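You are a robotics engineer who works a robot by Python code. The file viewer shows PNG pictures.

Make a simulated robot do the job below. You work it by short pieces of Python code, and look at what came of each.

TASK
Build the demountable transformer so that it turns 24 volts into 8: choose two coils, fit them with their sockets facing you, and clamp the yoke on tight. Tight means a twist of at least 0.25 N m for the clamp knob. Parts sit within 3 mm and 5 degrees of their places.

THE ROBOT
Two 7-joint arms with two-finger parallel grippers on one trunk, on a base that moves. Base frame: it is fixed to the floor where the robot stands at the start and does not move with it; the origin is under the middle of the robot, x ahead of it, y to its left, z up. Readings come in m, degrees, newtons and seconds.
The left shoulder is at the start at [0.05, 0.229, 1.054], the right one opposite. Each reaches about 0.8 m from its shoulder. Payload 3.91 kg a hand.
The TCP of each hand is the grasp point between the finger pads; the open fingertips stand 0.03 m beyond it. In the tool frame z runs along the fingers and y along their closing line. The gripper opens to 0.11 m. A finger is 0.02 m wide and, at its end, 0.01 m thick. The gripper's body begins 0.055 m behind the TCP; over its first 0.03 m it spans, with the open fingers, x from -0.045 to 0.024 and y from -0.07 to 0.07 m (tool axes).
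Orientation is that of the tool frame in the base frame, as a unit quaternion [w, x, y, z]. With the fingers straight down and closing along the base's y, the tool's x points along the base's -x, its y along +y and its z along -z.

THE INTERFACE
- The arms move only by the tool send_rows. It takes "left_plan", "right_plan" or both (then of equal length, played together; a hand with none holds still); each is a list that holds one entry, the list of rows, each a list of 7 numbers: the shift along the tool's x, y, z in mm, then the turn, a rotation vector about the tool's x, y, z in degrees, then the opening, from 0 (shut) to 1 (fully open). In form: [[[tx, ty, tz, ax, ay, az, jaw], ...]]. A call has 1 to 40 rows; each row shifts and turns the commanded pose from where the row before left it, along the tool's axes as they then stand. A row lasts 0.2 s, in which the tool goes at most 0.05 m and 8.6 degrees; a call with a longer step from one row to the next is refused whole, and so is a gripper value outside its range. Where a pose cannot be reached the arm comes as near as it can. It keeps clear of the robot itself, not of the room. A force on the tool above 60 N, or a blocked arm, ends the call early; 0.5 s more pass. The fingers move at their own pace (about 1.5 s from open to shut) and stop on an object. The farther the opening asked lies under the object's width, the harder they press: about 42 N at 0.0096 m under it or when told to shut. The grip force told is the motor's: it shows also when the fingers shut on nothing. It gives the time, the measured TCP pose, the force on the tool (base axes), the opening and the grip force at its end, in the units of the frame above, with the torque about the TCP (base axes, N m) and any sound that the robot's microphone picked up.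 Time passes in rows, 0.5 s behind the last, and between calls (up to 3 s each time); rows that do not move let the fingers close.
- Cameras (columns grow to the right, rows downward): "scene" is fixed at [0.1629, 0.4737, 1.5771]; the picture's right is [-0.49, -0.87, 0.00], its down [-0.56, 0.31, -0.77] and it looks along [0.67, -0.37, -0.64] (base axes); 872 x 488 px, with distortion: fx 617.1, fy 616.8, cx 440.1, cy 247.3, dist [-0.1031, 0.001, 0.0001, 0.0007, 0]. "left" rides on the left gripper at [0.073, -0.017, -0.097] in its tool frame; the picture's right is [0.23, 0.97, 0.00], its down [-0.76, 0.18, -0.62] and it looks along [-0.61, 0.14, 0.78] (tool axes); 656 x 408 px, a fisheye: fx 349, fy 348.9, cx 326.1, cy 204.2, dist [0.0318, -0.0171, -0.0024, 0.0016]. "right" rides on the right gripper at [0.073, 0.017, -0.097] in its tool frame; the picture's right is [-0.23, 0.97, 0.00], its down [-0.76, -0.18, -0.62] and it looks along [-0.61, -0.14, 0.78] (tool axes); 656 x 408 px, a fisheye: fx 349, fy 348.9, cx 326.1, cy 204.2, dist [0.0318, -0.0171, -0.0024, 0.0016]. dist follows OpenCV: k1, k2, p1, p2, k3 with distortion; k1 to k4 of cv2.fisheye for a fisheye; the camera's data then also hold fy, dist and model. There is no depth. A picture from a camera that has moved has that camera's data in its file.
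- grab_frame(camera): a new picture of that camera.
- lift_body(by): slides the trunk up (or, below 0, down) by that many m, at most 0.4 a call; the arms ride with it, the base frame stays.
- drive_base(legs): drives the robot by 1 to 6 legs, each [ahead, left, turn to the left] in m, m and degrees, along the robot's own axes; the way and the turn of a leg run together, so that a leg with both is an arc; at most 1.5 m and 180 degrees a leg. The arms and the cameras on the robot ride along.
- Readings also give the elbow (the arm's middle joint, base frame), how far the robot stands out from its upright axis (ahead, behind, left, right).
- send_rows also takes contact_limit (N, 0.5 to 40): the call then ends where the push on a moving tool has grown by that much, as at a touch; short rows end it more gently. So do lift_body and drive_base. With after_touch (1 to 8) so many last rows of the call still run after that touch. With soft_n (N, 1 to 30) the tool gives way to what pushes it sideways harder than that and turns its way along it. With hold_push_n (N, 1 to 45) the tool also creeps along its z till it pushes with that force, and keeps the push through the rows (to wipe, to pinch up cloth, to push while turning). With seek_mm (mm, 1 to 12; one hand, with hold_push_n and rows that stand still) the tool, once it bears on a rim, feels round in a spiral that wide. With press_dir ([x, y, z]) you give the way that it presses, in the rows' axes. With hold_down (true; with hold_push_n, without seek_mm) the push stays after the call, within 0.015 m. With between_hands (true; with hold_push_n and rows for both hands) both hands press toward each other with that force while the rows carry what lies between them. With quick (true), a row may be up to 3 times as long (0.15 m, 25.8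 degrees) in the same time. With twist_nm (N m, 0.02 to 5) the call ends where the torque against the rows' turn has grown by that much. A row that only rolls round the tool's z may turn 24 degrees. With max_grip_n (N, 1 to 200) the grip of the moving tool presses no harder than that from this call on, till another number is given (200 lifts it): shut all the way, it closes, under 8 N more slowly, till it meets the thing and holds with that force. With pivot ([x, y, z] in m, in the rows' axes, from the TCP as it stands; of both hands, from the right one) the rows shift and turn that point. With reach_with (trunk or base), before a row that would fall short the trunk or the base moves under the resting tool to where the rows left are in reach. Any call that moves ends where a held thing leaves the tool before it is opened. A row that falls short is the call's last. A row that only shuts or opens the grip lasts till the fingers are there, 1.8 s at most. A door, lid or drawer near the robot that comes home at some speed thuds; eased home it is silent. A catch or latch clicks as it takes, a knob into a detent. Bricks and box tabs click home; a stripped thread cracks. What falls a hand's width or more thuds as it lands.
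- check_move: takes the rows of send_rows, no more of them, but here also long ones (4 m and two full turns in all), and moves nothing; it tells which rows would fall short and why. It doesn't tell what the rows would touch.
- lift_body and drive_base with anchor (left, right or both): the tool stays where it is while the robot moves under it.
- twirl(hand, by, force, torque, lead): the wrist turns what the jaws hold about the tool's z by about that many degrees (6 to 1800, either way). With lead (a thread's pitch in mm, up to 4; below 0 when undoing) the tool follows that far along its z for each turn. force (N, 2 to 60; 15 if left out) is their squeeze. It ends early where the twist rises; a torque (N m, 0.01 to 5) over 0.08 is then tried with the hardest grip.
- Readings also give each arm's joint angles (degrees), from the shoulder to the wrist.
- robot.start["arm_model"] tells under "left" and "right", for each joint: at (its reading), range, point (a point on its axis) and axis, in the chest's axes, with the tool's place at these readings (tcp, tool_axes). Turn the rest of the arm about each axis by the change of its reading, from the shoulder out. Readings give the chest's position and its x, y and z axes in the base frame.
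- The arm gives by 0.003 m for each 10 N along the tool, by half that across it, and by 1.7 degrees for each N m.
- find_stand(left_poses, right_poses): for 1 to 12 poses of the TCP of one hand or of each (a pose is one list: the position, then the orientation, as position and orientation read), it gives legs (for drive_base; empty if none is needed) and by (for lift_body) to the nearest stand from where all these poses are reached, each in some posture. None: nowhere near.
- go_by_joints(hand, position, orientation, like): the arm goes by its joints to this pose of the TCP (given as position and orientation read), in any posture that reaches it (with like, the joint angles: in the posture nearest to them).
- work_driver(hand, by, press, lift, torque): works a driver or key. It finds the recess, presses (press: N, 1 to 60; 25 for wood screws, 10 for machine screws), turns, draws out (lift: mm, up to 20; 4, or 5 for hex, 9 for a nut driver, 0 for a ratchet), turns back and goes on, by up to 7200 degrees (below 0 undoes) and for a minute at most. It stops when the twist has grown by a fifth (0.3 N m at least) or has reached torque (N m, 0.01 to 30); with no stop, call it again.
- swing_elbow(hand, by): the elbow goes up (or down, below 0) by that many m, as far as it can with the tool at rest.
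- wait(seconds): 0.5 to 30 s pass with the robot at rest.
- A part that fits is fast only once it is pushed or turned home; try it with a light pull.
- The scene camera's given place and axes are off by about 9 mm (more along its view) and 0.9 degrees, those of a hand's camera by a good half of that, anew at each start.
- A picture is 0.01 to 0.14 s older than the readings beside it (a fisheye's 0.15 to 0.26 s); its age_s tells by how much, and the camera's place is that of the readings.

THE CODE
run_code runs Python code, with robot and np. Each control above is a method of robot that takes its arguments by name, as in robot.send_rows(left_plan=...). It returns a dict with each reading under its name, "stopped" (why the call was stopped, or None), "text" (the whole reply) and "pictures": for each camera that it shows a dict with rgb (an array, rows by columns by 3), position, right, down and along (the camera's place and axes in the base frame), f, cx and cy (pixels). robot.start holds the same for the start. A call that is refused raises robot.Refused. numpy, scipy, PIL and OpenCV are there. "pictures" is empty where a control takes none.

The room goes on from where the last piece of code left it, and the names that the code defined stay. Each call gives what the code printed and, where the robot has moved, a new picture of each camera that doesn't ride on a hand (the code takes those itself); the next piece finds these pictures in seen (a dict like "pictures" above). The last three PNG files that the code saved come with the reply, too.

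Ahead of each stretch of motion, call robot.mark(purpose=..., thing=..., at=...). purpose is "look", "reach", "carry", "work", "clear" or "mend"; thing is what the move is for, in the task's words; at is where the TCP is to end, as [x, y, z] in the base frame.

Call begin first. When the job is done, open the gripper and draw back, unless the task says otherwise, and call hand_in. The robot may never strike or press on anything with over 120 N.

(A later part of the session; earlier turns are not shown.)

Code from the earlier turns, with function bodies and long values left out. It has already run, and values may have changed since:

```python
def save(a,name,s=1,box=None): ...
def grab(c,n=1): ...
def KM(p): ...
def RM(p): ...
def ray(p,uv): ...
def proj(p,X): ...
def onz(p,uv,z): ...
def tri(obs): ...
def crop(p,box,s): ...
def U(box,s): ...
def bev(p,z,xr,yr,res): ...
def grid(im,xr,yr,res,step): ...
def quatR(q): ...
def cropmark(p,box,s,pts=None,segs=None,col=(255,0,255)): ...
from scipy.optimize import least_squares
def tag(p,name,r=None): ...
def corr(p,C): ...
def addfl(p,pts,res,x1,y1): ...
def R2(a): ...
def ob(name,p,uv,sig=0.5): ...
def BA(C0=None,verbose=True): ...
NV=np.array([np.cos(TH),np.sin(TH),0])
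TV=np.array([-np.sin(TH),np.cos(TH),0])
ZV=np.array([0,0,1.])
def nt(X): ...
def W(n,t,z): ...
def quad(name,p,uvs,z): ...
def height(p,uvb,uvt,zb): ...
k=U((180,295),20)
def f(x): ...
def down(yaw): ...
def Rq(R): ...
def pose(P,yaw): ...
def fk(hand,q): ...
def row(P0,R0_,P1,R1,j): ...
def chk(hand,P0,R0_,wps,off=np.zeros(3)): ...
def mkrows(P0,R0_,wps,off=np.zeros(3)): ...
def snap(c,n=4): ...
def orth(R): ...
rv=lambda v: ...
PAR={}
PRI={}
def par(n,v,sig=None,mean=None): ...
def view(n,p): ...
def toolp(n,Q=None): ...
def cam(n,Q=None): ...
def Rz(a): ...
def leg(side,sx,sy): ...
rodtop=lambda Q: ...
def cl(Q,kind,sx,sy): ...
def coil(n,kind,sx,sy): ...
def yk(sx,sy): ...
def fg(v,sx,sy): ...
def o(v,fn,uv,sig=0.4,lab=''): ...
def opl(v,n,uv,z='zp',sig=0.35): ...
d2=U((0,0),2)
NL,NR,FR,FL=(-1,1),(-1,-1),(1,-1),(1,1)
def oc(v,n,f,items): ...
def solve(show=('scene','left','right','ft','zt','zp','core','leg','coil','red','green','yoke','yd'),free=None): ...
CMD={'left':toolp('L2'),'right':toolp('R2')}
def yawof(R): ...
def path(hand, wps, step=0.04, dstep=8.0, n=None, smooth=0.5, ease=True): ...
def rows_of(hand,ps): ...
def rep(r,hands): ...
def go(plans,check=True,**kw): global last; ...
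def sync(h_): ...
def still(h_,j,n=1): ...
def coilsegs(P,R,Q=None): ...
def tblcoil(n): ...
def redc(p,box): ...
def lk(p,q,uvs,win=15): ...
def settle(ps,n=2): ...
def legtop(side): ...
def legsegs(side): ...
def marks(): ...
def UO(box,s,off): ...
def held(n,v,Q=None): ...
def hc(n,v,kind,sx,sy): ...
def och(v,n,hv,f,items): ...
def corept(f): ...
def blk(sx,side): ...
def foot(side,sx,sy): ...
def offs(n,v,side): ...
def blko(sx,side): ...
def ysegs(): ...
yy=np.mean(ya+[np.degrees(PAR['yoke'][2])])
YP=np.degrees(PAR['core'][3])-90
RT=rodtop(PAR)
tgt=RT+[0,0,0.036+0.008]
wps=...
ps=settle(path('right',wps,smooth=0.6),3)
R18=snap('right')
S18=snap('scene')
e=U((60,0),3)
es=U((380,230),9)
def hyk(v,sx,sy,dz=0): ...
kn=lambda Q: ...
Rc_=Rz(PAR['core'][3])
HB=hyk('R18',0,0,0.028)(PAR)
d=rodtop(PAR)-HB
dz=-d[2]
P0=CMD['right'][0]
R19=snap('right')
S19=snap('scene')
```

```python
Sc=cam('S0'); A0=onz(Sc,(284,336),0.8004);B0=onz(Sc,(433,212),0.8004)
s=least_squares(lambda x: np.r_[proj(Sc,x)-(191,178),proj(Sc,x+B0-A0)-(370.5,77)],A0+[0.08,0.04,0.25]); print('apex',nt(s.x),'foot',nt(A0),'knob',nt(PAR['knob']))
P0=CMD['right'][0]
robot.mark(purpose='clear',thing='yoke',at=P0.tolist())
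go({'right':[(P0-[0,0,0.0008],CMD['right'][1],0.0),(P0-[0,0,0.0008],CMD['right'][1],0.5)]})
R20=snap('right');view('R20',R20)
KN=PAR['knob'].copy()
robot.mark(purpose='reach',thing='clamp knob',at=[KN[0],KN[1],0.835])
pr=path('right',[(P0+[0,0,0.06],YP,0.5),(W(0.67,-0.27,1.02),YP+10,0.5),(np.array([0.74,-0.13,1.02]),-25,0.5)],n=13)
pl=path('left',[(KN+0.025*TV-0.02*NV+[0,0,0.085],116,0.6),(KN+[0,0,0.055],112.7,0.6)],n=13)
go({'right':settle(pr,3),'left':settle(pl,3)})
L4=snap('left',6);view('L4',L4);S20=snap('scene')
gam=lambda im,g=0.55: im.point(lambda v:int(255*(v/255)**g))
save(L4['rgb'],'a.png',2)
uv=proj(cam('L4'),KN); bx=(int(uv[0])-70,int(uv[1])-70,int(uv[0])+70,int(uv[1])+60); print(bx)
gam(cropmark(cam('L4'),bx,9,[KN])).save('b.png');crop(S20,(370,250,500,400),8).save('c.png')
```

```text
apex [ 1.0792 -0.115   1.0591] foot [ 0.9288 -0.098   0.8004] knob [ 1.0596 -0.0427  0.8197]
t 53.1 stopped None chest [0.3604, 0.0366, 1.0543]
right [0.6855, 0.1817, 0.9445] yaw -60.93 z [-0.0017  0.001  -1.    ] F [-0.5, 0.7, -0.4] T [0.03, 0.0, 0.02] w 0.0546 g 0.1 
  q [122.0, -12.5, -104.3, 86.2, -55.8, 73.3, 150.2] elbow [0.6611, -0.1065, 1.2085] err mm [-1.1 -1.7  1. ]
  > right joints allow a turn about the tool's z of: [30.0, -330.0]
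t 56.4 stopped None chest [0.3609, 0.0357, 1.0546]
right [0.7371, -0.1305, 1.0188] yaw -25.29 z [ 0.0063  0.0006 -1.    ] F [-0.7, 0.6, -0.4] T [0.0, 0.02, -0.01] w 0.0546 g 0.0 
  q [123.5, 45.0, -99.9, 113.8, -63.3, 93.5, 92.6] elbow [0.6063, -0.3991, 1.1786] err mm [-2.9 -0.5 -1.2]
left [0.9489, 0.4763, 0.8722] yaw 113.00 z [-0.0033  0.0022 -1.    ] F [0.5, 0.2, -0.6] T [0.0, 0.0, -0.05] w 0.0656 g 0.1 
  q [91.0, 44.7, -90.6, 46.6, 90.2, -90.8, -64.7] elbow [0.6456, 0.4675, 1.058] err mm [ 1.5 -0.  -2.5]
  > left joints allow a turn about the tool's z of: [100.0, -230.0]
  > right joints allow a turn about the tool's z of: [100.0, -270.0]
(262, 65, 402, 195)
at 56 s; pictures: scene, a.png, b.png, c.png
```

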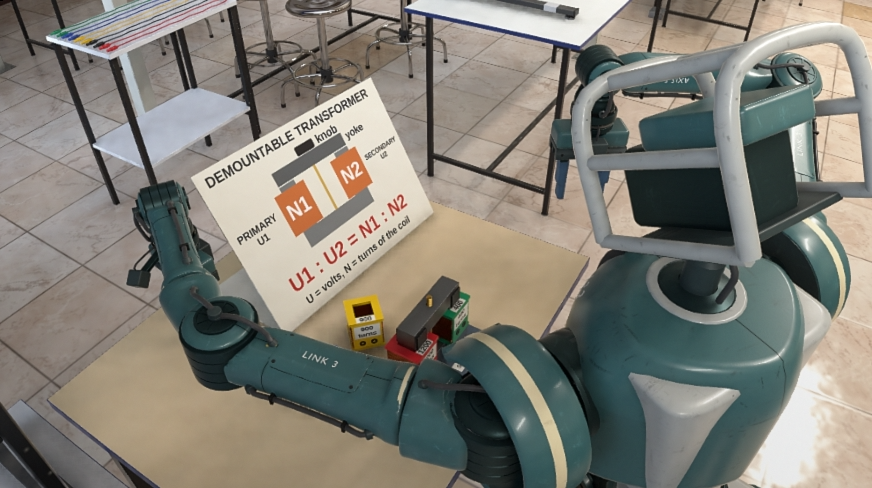

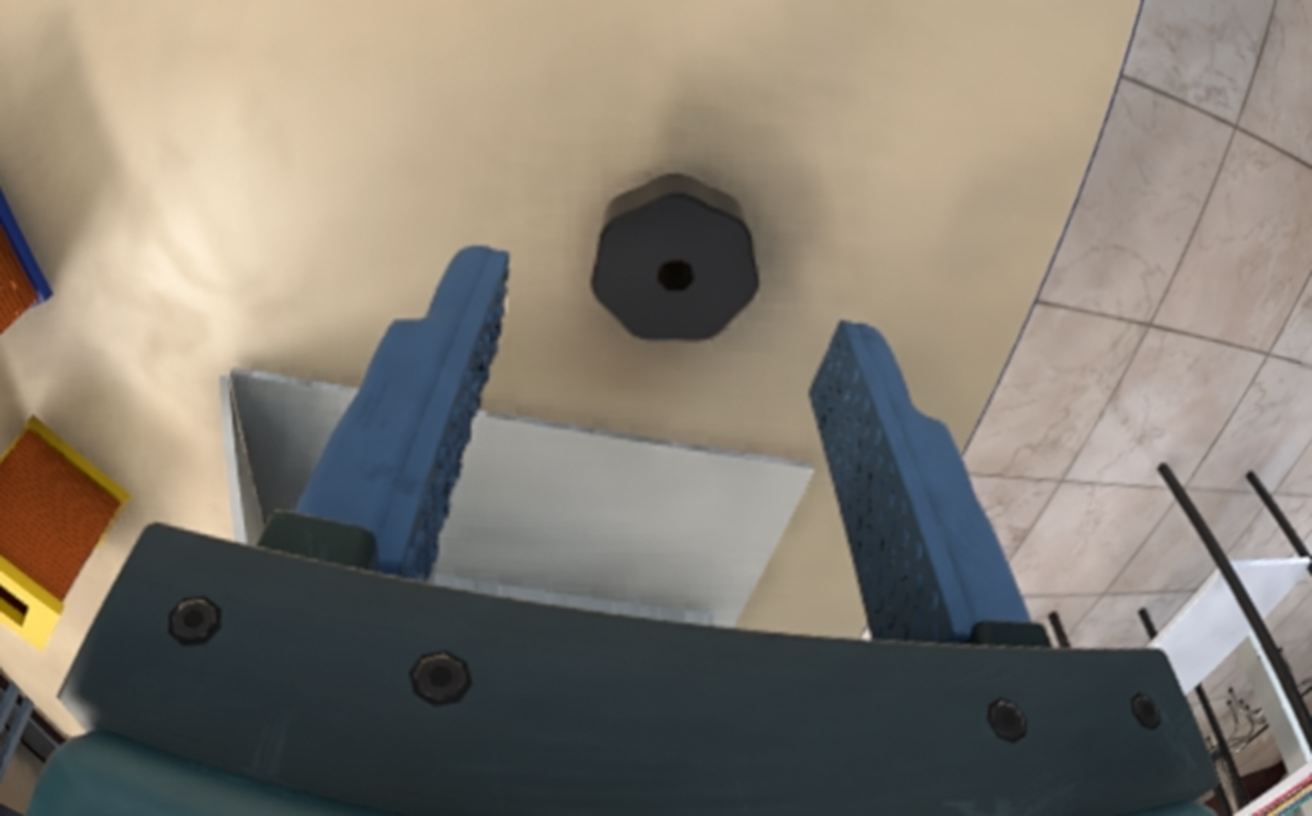

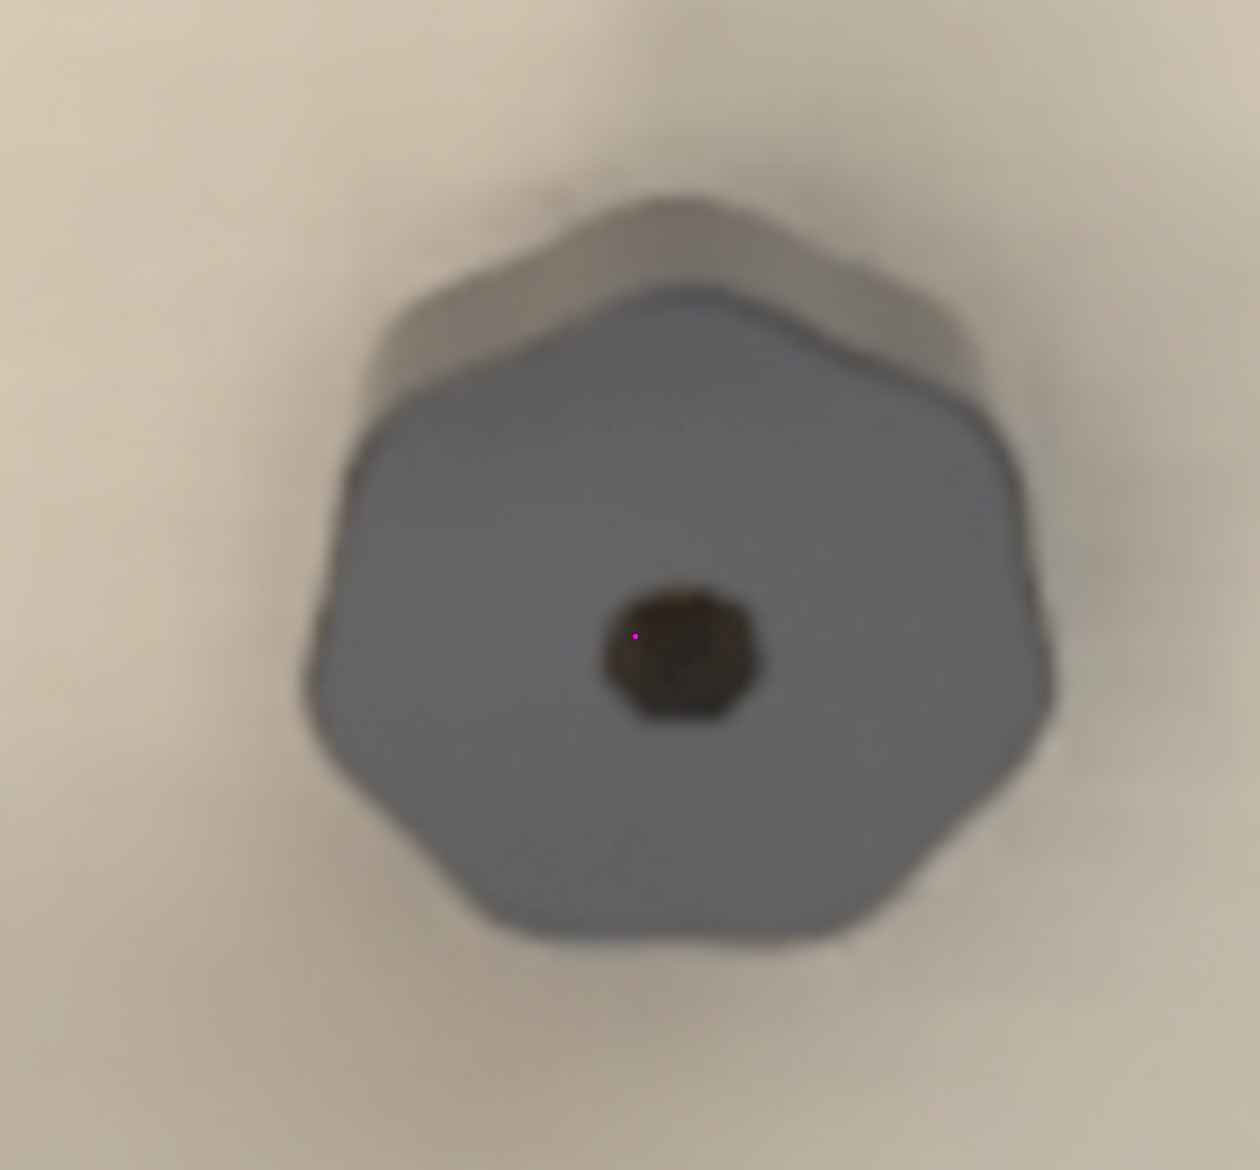

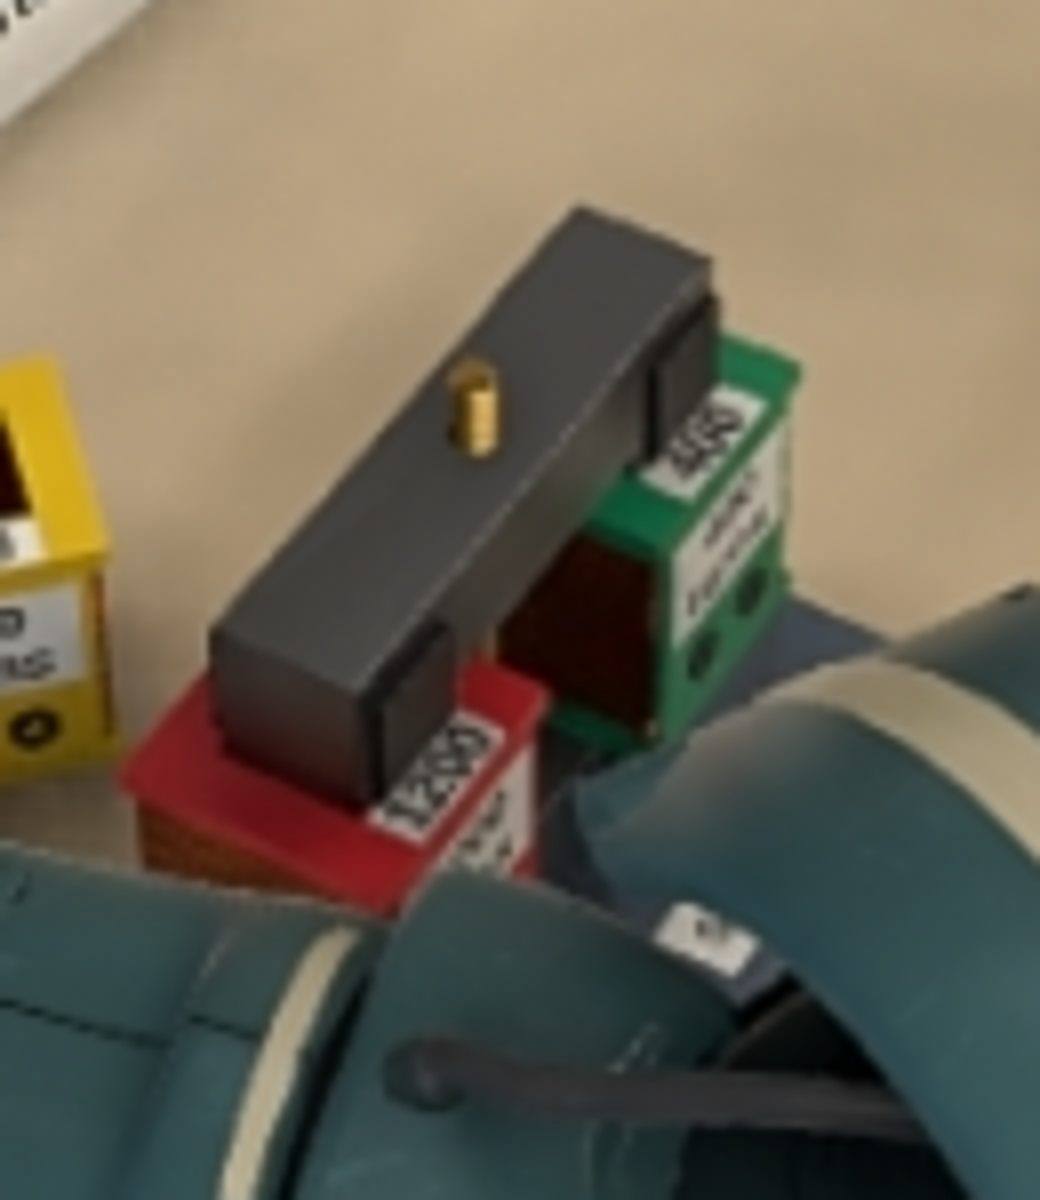

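```python
e=U((262,65),9)
PRI['vL4']=(np.zeros(6),np.array([.0008]*3+[.0015]*3))
o('L4',kn,e(682,653),0.3,'knob')
o('L4',fg('L4',1,1),d2(841,320),1.0,'f');o('L4',fg('L4',-1,1),d2(809,391),1.0,'f');o('L4',fg('L4',1,-1),d2(509,252),1.0,'f')
solve(show=('left','knob','vL4','zt'))
KN=PAR['knob'].copy(); c4=cam('L4')
Q_=onz(c4,[e(688,287),e(995,432),e(1057,690),e(830,938),e(515,930),e(303,690),e(372,440)],KN[2]); d=Q_-KN
an=np.degrees(np.arctan2(d[:,1],d[:,0])); print(np.linalg.norm(d,axis=1),an,an%(360/7),Q_.mean(0)-KN)
hs=np.linspace(-.03,0,301); print('side',hs[np.linalg.norm(proj(c4,Q_[0]+hs[:,None]*ZV)-e(678,195),axis=1).argmin()])
print(toolp('L4')[0]-CMD['left'][0], toolp('L4')[1].T@(KN-toolp('L4')[0]))
es=U((370,250),8); Sc=cam('S0')
print(Rc_.T@(onz(Sc,[es(357,692),es(208,632),es(580,203),es(712,260)],0.9388)-PAR['core'][:3]).T*1000)
```

```text
chi2 383.29107410787793 dof 558
left [-0.0029 -0.0044  0.0054 -0.0055 -0.0037  0.0026] sd(1e-3) [0.28 0.5  0.67 1.34 1.28 1.14]
knob [0.949  0.4766 0.819 ] sd(1e-3) [0.84 0.59 1.17]
vL4 [-0.0009 -0.0001 -0.0002 -0.      0.0002  0.    ] sd(1e-3) [0.73 0.65 0.77 1.5  1.5  1.5 ]
zt [0.8005] sd(1e-3) [0.75]
  out S0 hredt [418. 318.] [-1.1  0.9]
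  out R2 f2 [230. 171.] [ 2.1 -0.3]
  out L1 redb [143.  40.] [ 1.6 -1. ]
  out R8 hredh [297. 144.] [-1.4  0.8]
[0.02   0.0198 0.0196 0.0193 0.019  0.0196 0.0195] [ 125.9617   75.3841   30.3089  -28.3379  -81.3138 -137.8211  178.243 ] [23.1045 23.9555 30.3089 23.0906 21.5433 16.4646 23.9573] [-0.0006  0.0007 -0.    ]
side -0.013500000000000002
[-0.     -0.0005 -0.0028] [-0.0002  0.0019  0.0528]
[[-14.4262  15.2141  15.0241 -14.2414]
 [ 62.845   64.6031 -62.5655 -61.8717]
 [ 27.5387  27.5387  27.5387  27.5387]]
at 56 s; pictures: none, as the robot has not moved
```

```python
CMD['left']=(toolp('L4')[0]*0.8+CMD['left'][0]*0.2,CMD['left'][1])
go({'left':settle(path('left',[([KN[0],KN[1],0.835],113.0,0.6)],step=0.02),1)})
L5=snap('left',3)
go({'left':still('left',0.0,2)})
L6=snap('left',6);view('L6',L6)
uv=proj(cam('L6'),KN); bx=(int(uv[0])-100,int(uv[1])-85,int(uv[0])+100,int(uv[1])+75); print(bx)
gam(cropmark(cam('L6'),bx,7,[KN])).save('b.png');gam(crop(L5,bx,5)).save('a.png')
```

```text
t 57.5 stopped None chest [0.3609, 0.0358, 1.0546]
left [0.9486, 0.477, 0.8362] yaw 113.10 z [-0.005   0.0033 -1.    ] F [0.3, 0.3, 0.4] T [0.01, -0.03, 0.0] w 0.0656 g 0.2 
  q [86.9, 44.2, -90.1, 45.5, 89.8, -87.1, -65.2] elbow [0.6488, 0.4647, 1.0412] err mm [-0.4  0.4  1.2]
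  > left joints allow a turn about the tool's z of: [100.0, -230.0]
t 58.7 stopped None chest [0.3609, 0.0358, 1.0546]
left [0.9487, 0.4769, 0.8365] yaw 113.00 z [-0.0033  0.0022 -1.    ] F [-0.7, 0.0, -0.1] T [-0.03, 0.0, 0.03] w 0.0387 g 41.6 
  q [86.9, 44.2, -90.1, 45.6, 89.8, -87.1, -65.2] elbow [0.6493, 0.4663, 1.0433] err mm [-0.3  0.3  1.5]
  > left joints allow a turn about the tool's z of: [100.0, -230.0]
(234, 94, 434, 254)
at 59 s; pictures: scene, b.png, a.png
```

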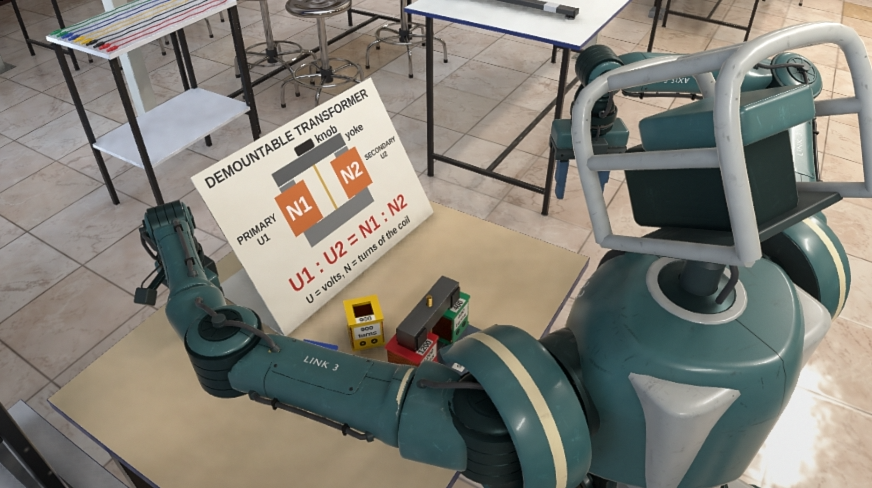

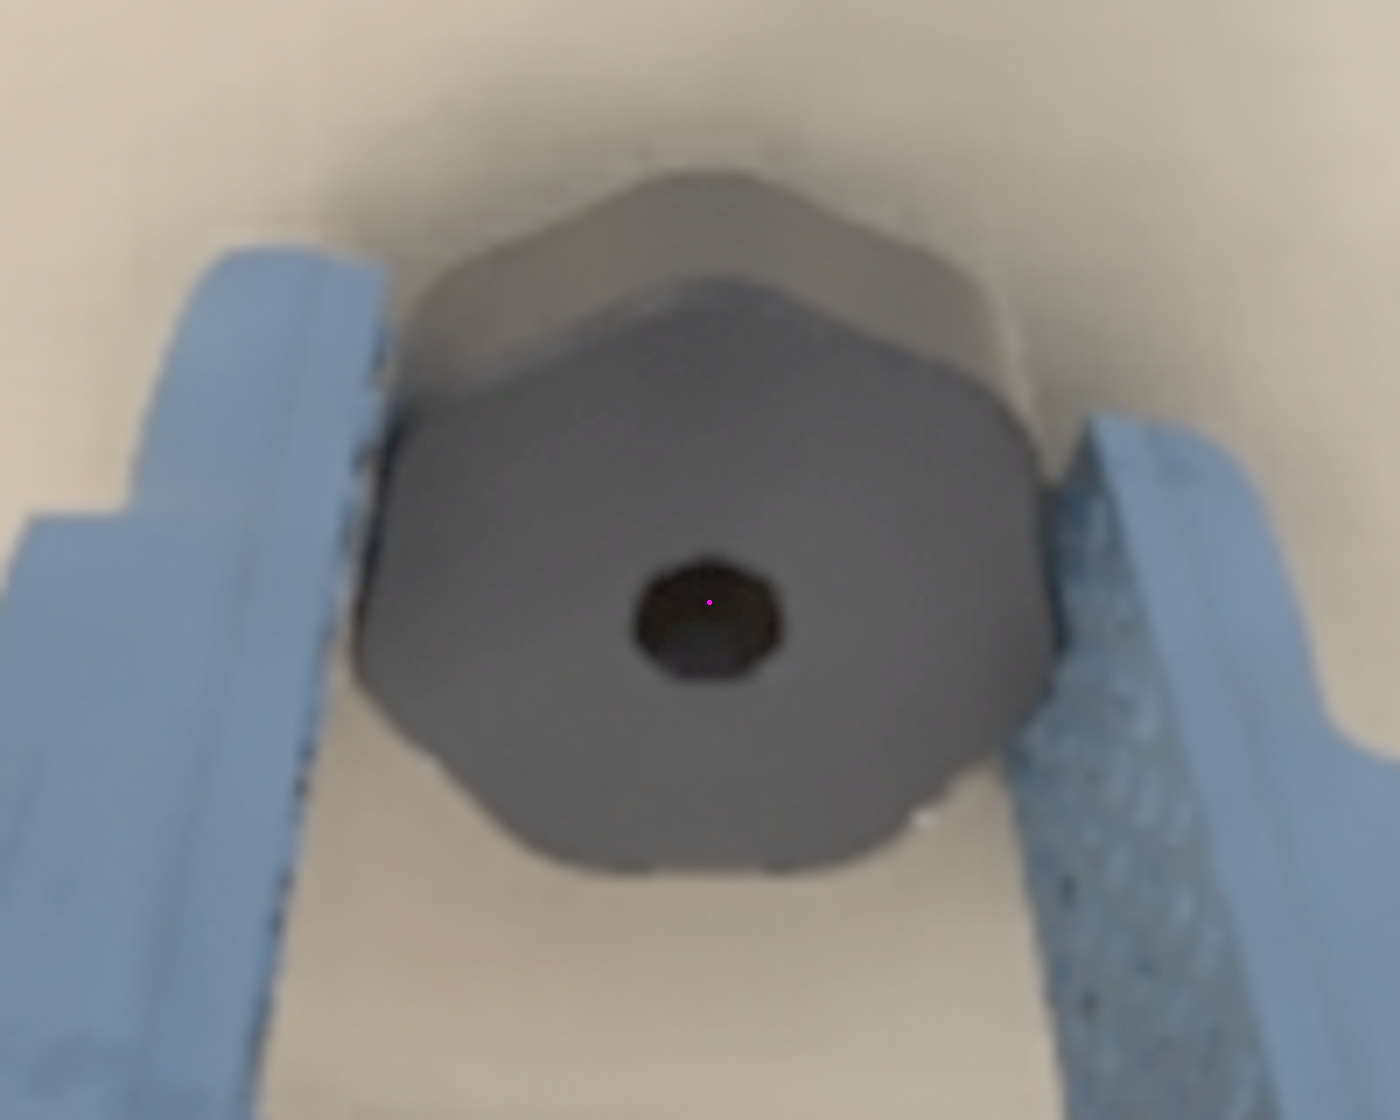

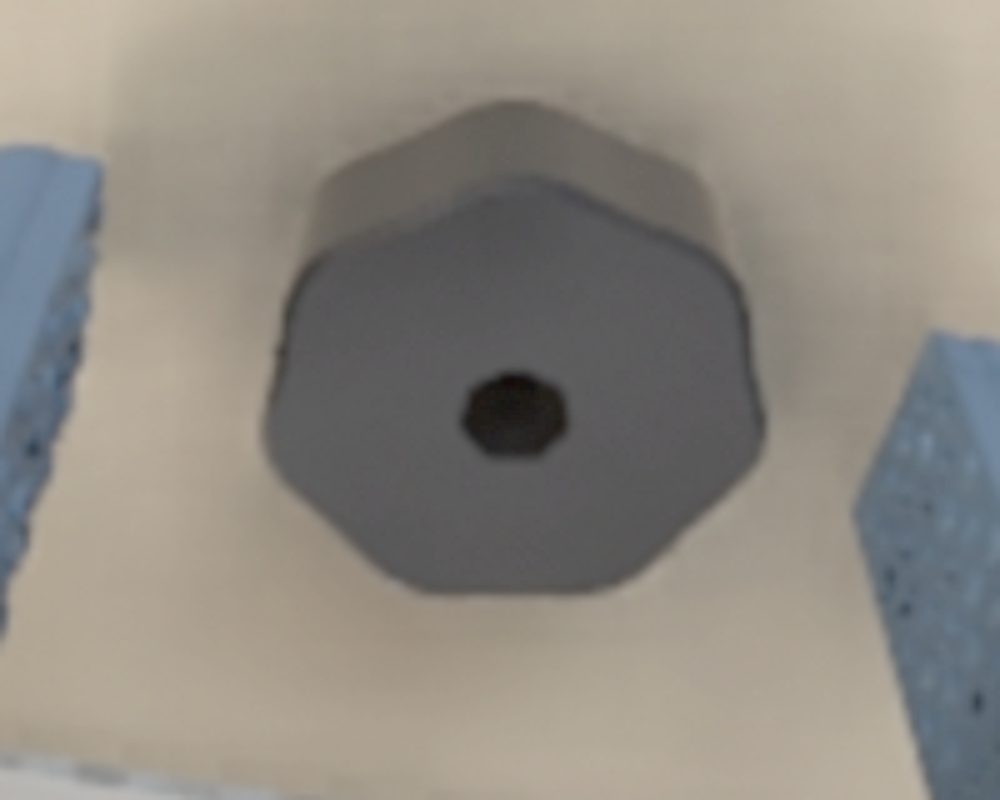

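```python
RT=rodtop(PAR); tgt=RT+[0,0,0.036+0.008]
P0=CMD['left'][0]
wps=[(P0+[0,0,0.04]+0.005*TV,113,0),(W(0.93,-0.03,0.95),122,0),(W(0.80,-0.09,1.005),155,0),(W(0.71,-0.16,1.008),180,0),(tgt,185,0)]
ps=settle(path('left',wps,smooth=0.6),3)
print(len(ps),[ (nt(p[0]).round(3).tolist(),round(yawof(p[1]))) for p in ps])
robot.mark(purpose='carry',thing='clamp knob',at=(RT+[0,0,0.032]).tolist())
go({'left':ps})
L7=snap('left',6);view('L7',L7);S21=snap('scene');R21=snap('right');view('R21',R21)
gam(cropmark(cam('L7'),(100,0,600,300),3,marks(),coilsegs(*tblcoil('yel')),col=(255,0,255)),0.75).save('a.png')
save(R21['rgb'],'b.png',2)
crop(S21,(380,230,500,380),9).save('c.png')
```

```text
18 [([1.06, -0.042, 0.848], 113), ([1.052, -0.039, 0.871], 114), ([1.024, -0.036, 0.896], 116), ([0.991, -0.034, 0.915], 118), ([0.958, -0.032, 0.934], 120), ([0.924, -0.035, 0.952], 124), ([0.892, -0.048, 0.966], 132), ([0.862, -0.062, 0.979], 139), ([0.832, -0.075, 0.991], 147), ([0.802, -0.091, 1.002], 155), ([0.774, -0.11, 1.006], 162), ([0.747, -0.131, 1.007], 170), ([0.719, -0.153, 1.006], 177), ([0.699, -0.167, 1.002], -177), ([0.689, -0.174, 0.999], -175), ([0.689, -0.174, 0.999], -175), ([0.689, -0.174, 0.999], -175), ([0.689, -0.174, 0.999], -175)]
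t 62.4 stopped None chest [0.3602, 0.0358, 1.0541]
left [0.6868, 0.1817, 0.998] yaw -175.07 z [-0.0061  0.0017 -1.    ] F [-0.4, -0.4, 0.0] T [0.0, -0.04, 0.0] w 0.0387 g 41.6 
  q [111.9, 45.8, -85.4, 124.7, 114.6, -97.7, 86.4] elbow [0.6296, 0.474, 1.1413] err mm [ 0.1 -0.  -0.8]
  > left joints allow a turn about the tool's z of: [260.0, -90.0]
at 62 s; pictures: scene, a.png, b.png, c.png
```

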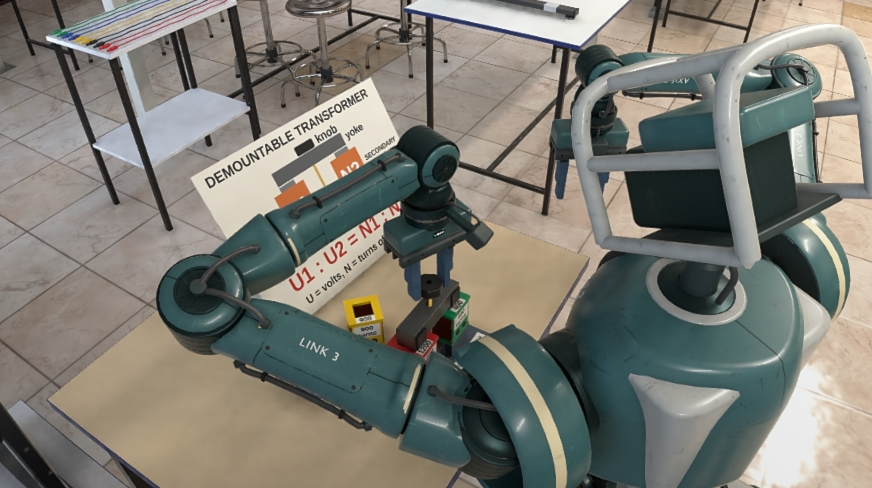

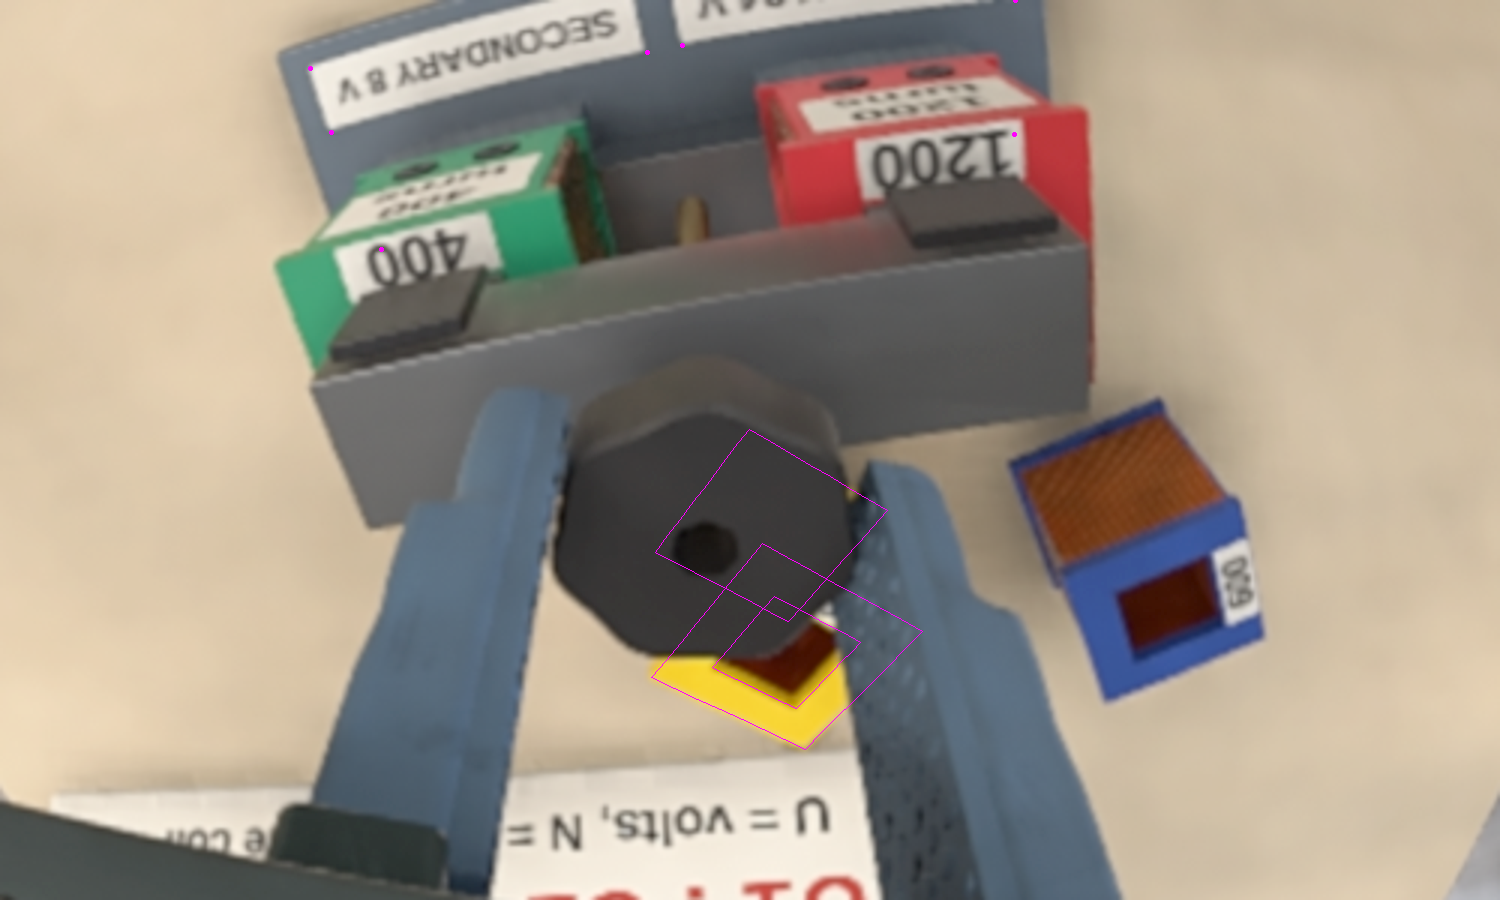

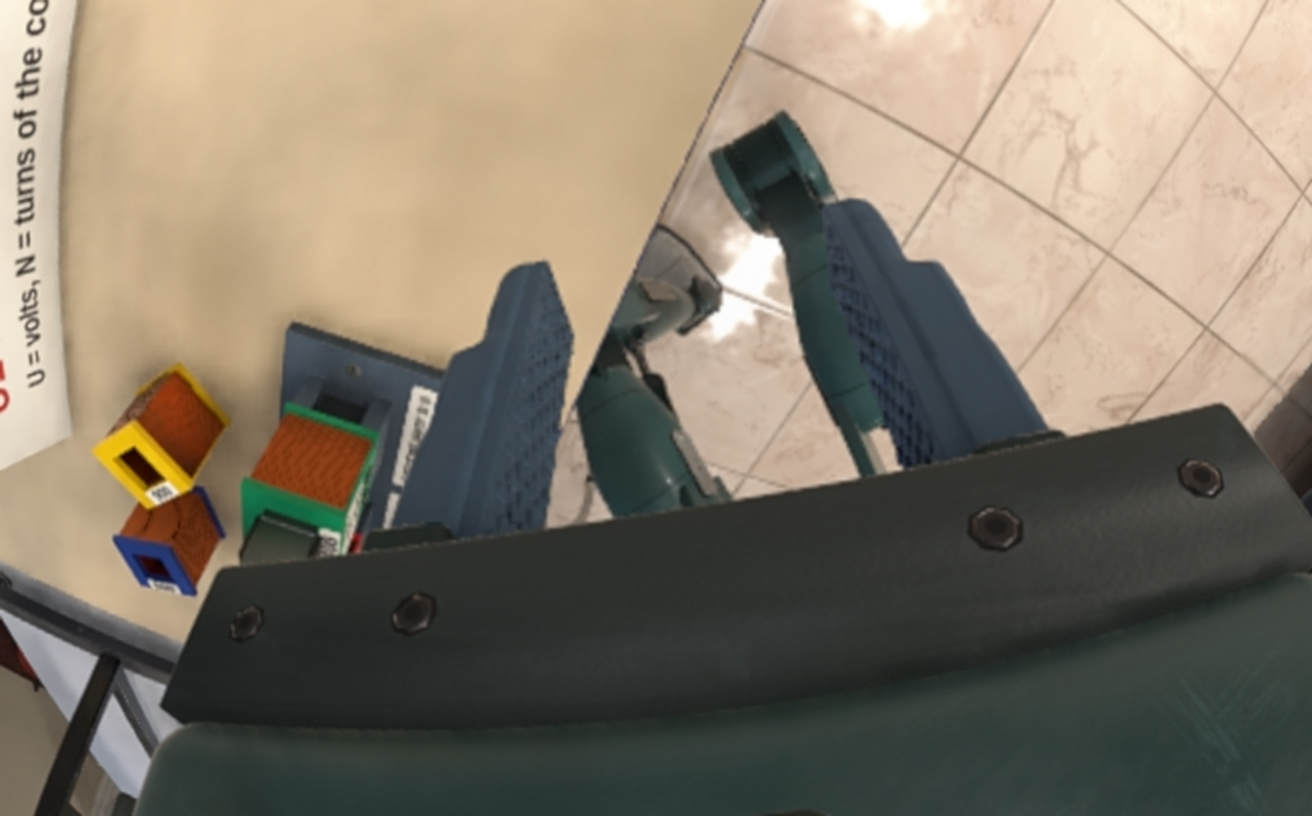

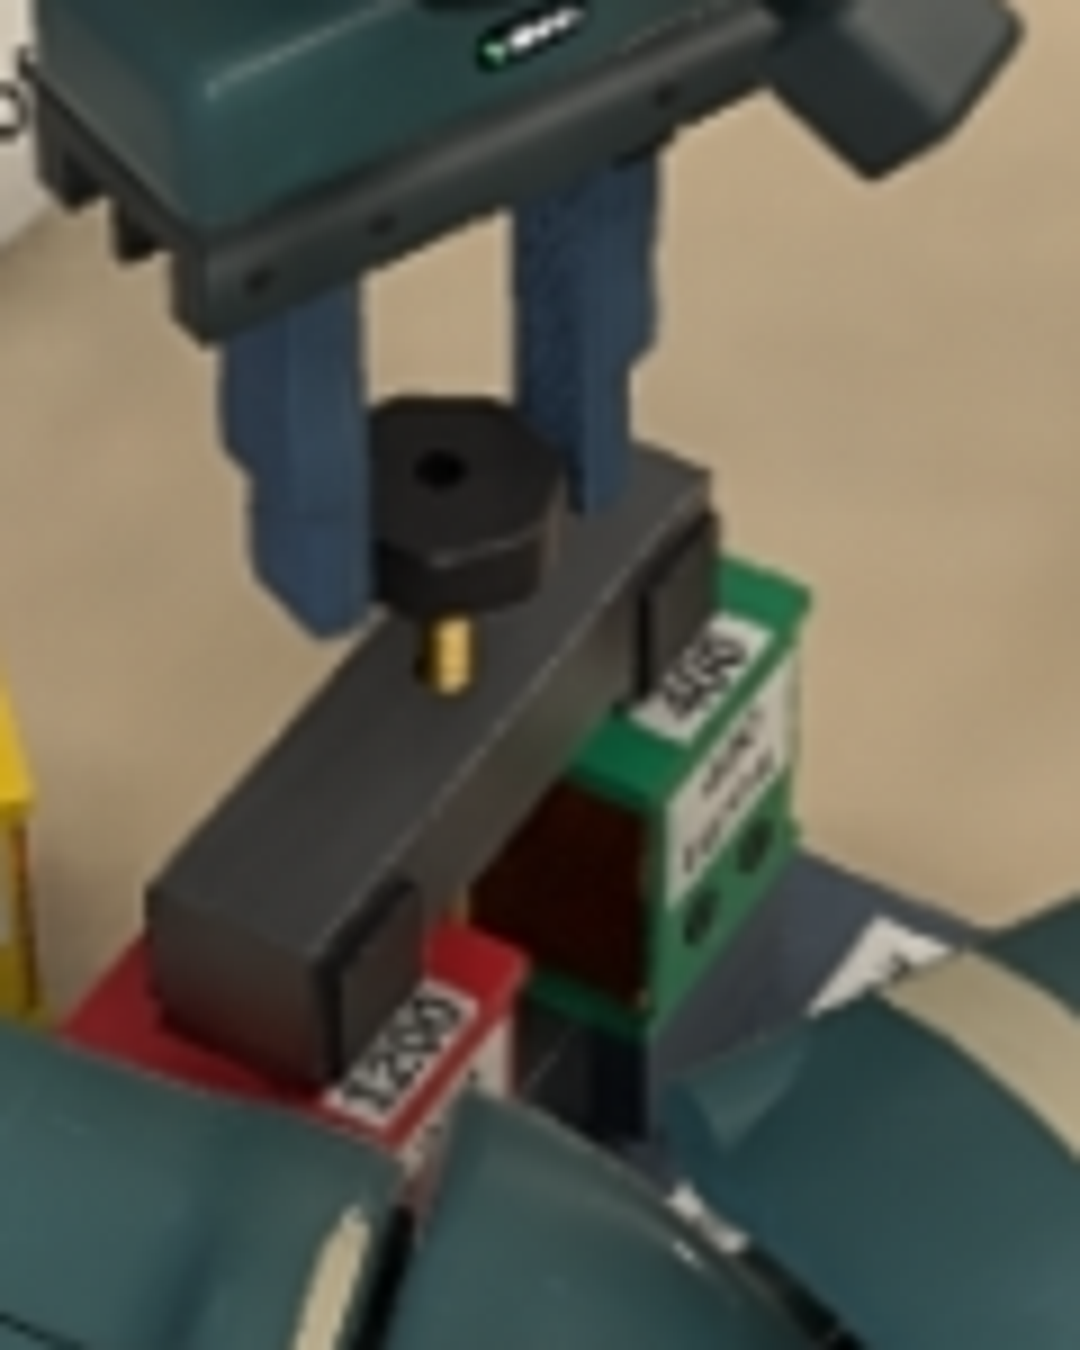

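```python
e=U((100,0),3);es=U((380,230),9);es2=U((370,250),8)
PRI['vL7']=(np.zeros(6),np.array([.0007]*3+[.0015]*3))
par('yp',[0,0,0.0277,0],[0.0007,0.0007,0.001,0.01])
def ypl(sx,sy): return corept(lambda Q: Q['yp'][:3]+Rz(Q['yp'][3])@[sx*Q['yd'][1],sy*Q['yd'][0],0])
for cn,s_,l_ in [(NL,(357,692),(1087,243)),(FL,(208,632),(1090,409)),(FR,(580,203),(369,529)),(NR,(712,260),(310,384))]:
    o('S0',ypl(*cn),es2(*s_),0.5,'yp');o('L7',ypl(*cn),e(*l_),0.7,'yp')
for n,xy in [('sNR',(308,68)),('sFR',(330,132)),('sFL',(646,52)),('pFR',(681,44))]: opl('L7',n,e(*xy),sig=0.6)
oc('L7','yel',e,[('t',(-1,1),(651,678)),('t',(-1,-1),(806,751))])
par('hk',[0,0,0.0175],[0.002,0.001,0.002])
def hk(v,dz=0):
    def f(Q): P,R=toolp(v,Q); return P+R@(Q['hk']+[0,0,dz])
    return f
o('L7',hk('L7'),e(706,548),0.3,'hk');o('S0',hk('L7'),es(440,468),0.3,'hk')
o('L7',fg('L7',1,1),e(869,459),1.0,'f');o('L7',fg('L7',1,-1),e(570,395),1.0,'f')
solve(show=('left','core','yp','hk','vL7','knob'))
KB=hk('L7',0.0185)(PAR); print('knob bottom - rod top',Rc_.T@(KB-rodtop(PAR))*1000, 'tool z',toolp('L7')[1][:,2],'cmd',CMD['left'][1][:,2])
```

```text
chi2 394.85459055717337 dof 594
left [-0.0029 -0.0044  0.0057 -0.0049 -0.0037  0.0026] sd(1e-3) [0.26 0.47 0.64 1.26 1.24 1.1 ]
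core [0.6867 0.1817 0.9111 0.5035] sd(1e-3) [0.2  0.21 0.71 1.96]
yp [0.0001 0.0006 0.0276 0.002 ] sd(1e-3) [0.31 0.29 0.52 3.28]
hk [-0.0001 -0.      0.0161] sd(1e-3) [0.56 0.21 0.95]
vL7 [ 0.0003  0.0003 -0.0004  0.0001  0.0009 -0.0006] sd(1e-3) [0.36 0.33 0.44 1.34 1.35 1.26]
knob [0.9489 0.4765 0.8188] sd(1e-3) [0.85 0.59 1.15]
  out S0 hredt [418. 318.] [-1.2  0.9]
  out R2 f2 [230. 171.] [ 2.1 -0.3]
  out L1 redb [143.  40.] [ 1.6 -1. ]
  out R8 hredh [297. 144.] [-1.4  0.8]
knob bottom - rod top [ 0.4337 -0.2102  9.6453] tool z [-0.0079  0.     -1.    ] cmd [ 0.  0. -1.]
at 62 s; pictures: none, as the robot has not moved
```

```python
Pt,Rt=toolp('L7'); CMD['left']=(Pt,orth(0.8*Rt+0.2*CMD['left'][1]))
RT=rodtop(PAR)
go({'left':path('left',[(RT+[0,0,0.0346+0.004],185,0),(RT+[0,0,0.0346-0.012],185,0)],step=0.002,smooth=0,ease=False)},contact_limit=4)
L8=snap('left',6);view('L8',L8);S22=snap('scene')
print('knob bottom - rod top',Rc_.T@(hk('L8',0.0185)(PAR)-rodtop(PAR))*1000)
gam(crop(L8,(180,60,480,260),5),0.6).save('a.png');crop(S22,(380,230,500,380),9).save('c.png')
```

```text
t 65.3 stopped stopped in row 11 (left hand): the force on the tool changed by as much as was asked; the commanded pose now lies on the row's line, as far along as the tool got chest [0.3613, 0.0363, 1.0554]
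left [0.6855, 0.1817, 0.9807] yaw -175.07 z [ 0.0039  0.0022 -1.    ] F [0.2, 0.8, 0.8] T [-0.13, 0.06, -0.05] w 0.0387 g 41.9 
  q [110.7, 46.4, -87.6, 126.9, 111.7, -95.3, 87.0] elbow [0.6259, 0.4746, 1.1373] err mm [-1.2  0.   3.5]
  > left joints allow a turn about the tool's z of: [260.0, -90.0]
  > stopped in row 11 (left hand): the force on the tool changed by as much as was asked; the commanded pose now lies on the row's line, as far along as the tool got
knob bottom - rod top [-0.2593  0.4038 -8.2794]
at 65 s; pictures: scene, a.png, c.png
```

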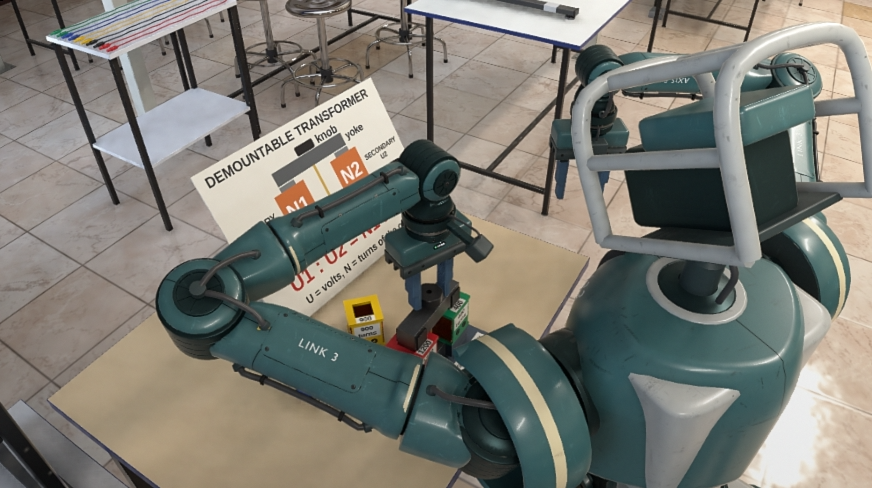

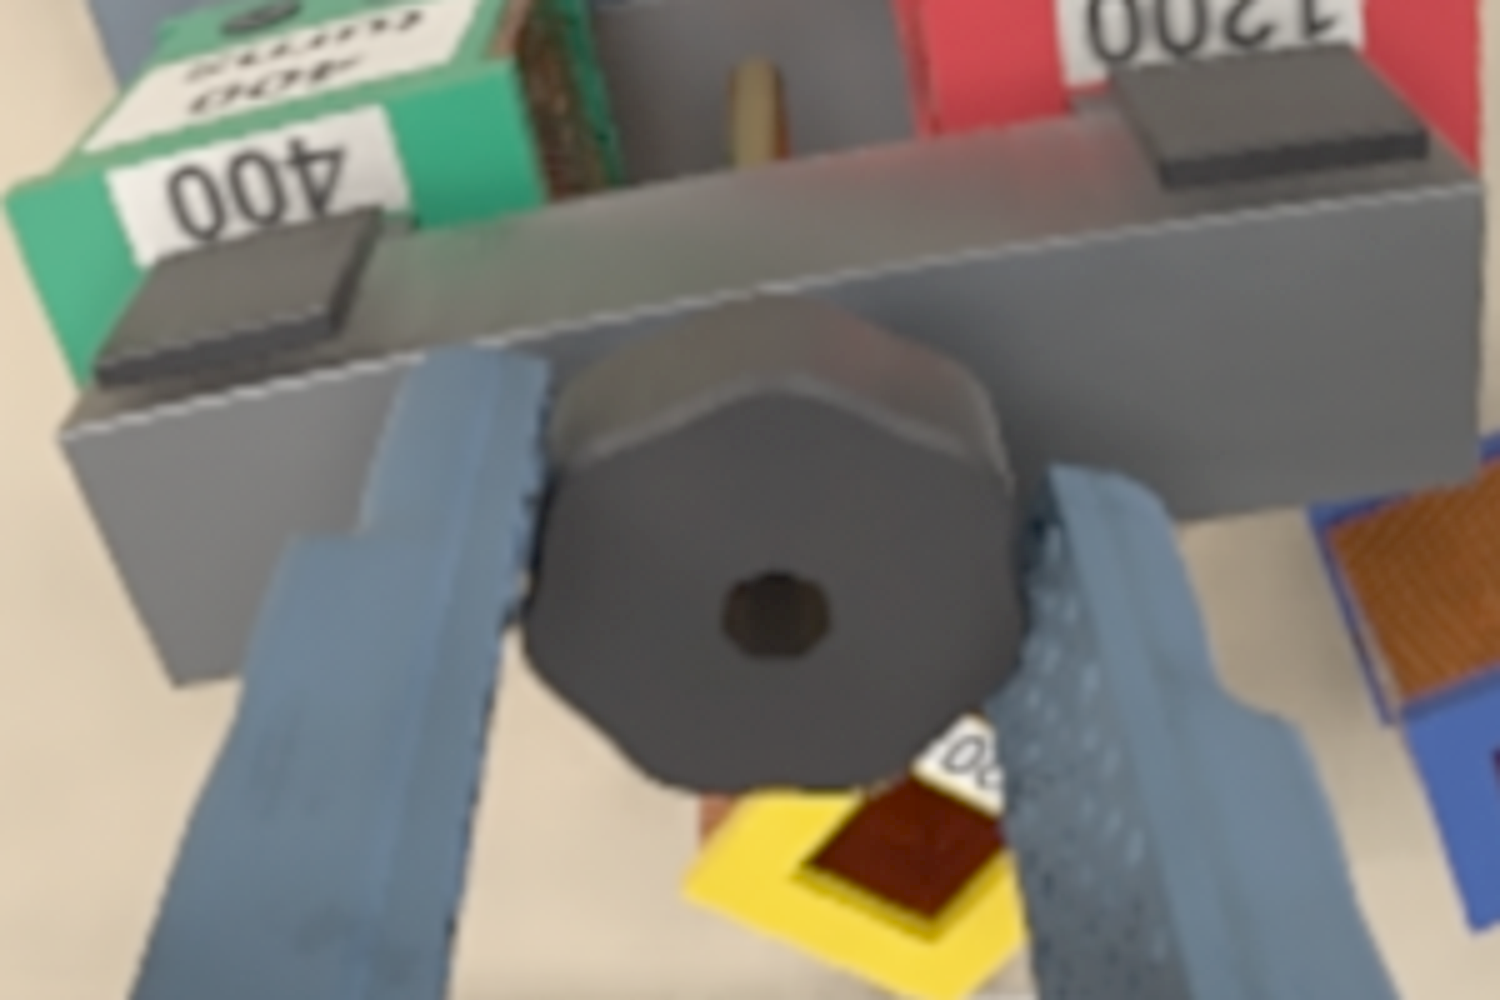

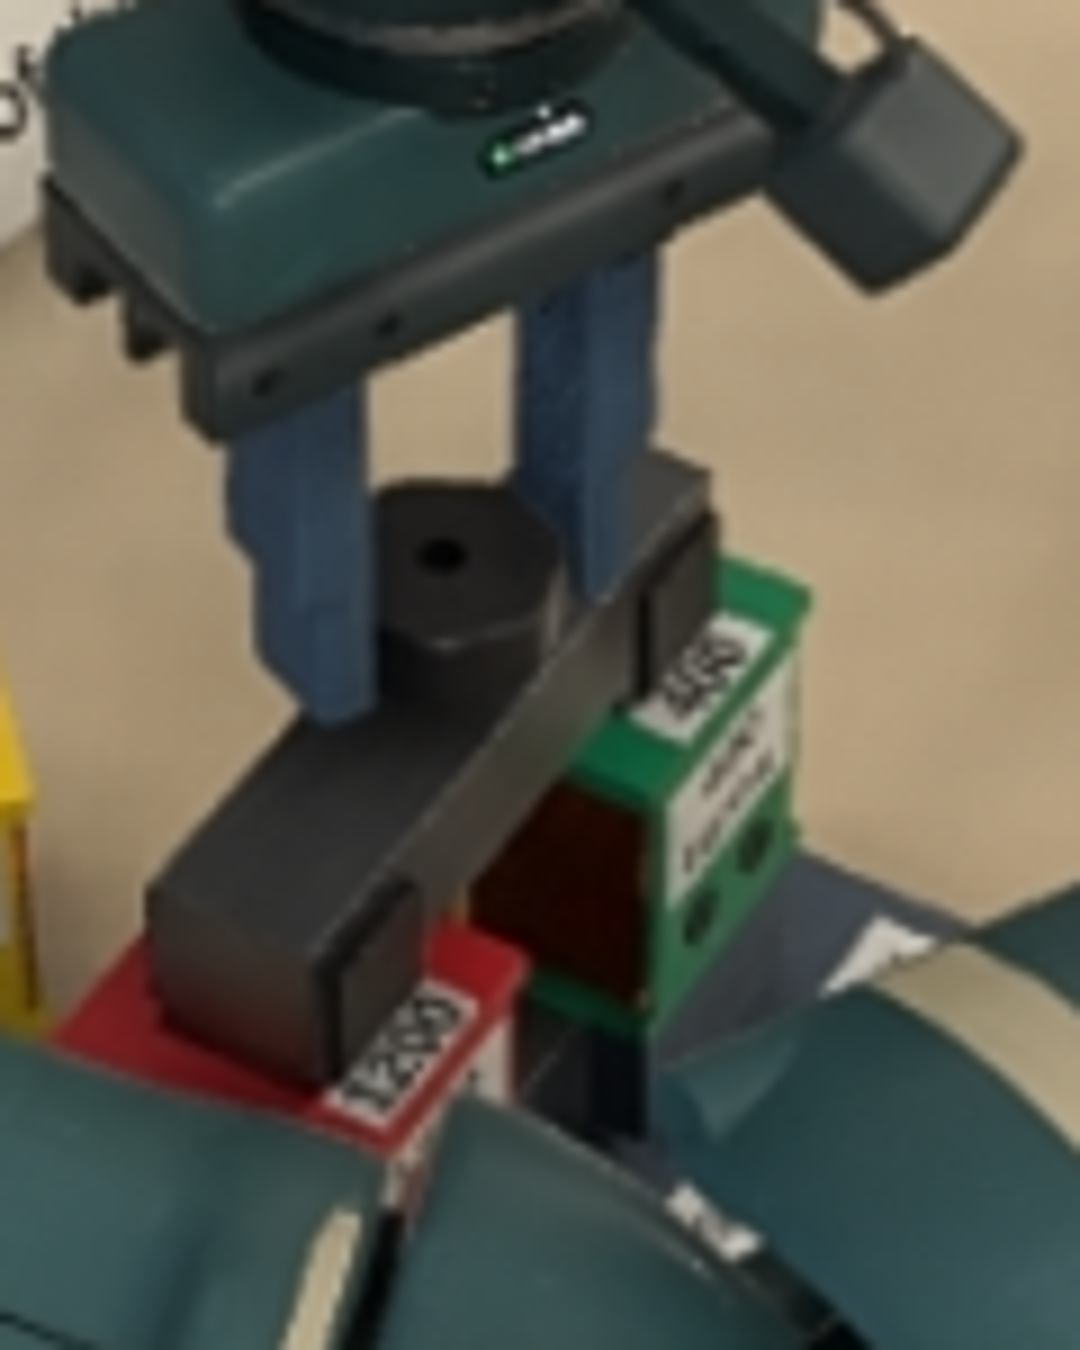

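```python
robot.mark(purpose='work',thing='clamp knob',at=(RT+[0,0,0.019]).tolist())
last=robot.twirl(hand='left',by=720,force=15,lead=1.25); rep(last,['left']); sync('left')
L9=snap('left',6);view('L9',L9);S23=snap('scene')
gam(crop(L9,(180,60,480,260),5),0.6).save('a.png');crop(S23,(380,230,500,380),9).save('c.png')
```

```text
t 93.2 stopped None chest [0.3613, 0.0363, 1.0554]
left [0.6879, 0.1817, 0.9786] yaw 4.70 z [ 0.0102 -0.0056 -0.9999] F [0.2, 0.0, 0.4] T [-0.01, 0.0, 0.0] w 0.0593 g 0.0 
  q [82.5, 40.3, -57.0, 127.2, 102.5, -115.4, -87.0] elbow [0.6577, 0.452, 1.0348] err mm [ 2.4  0.  -2.1]
  > fingers rolled: 720.0
  > strokes: 5
at 93 s; pictures: scene, a.png, c.png
```

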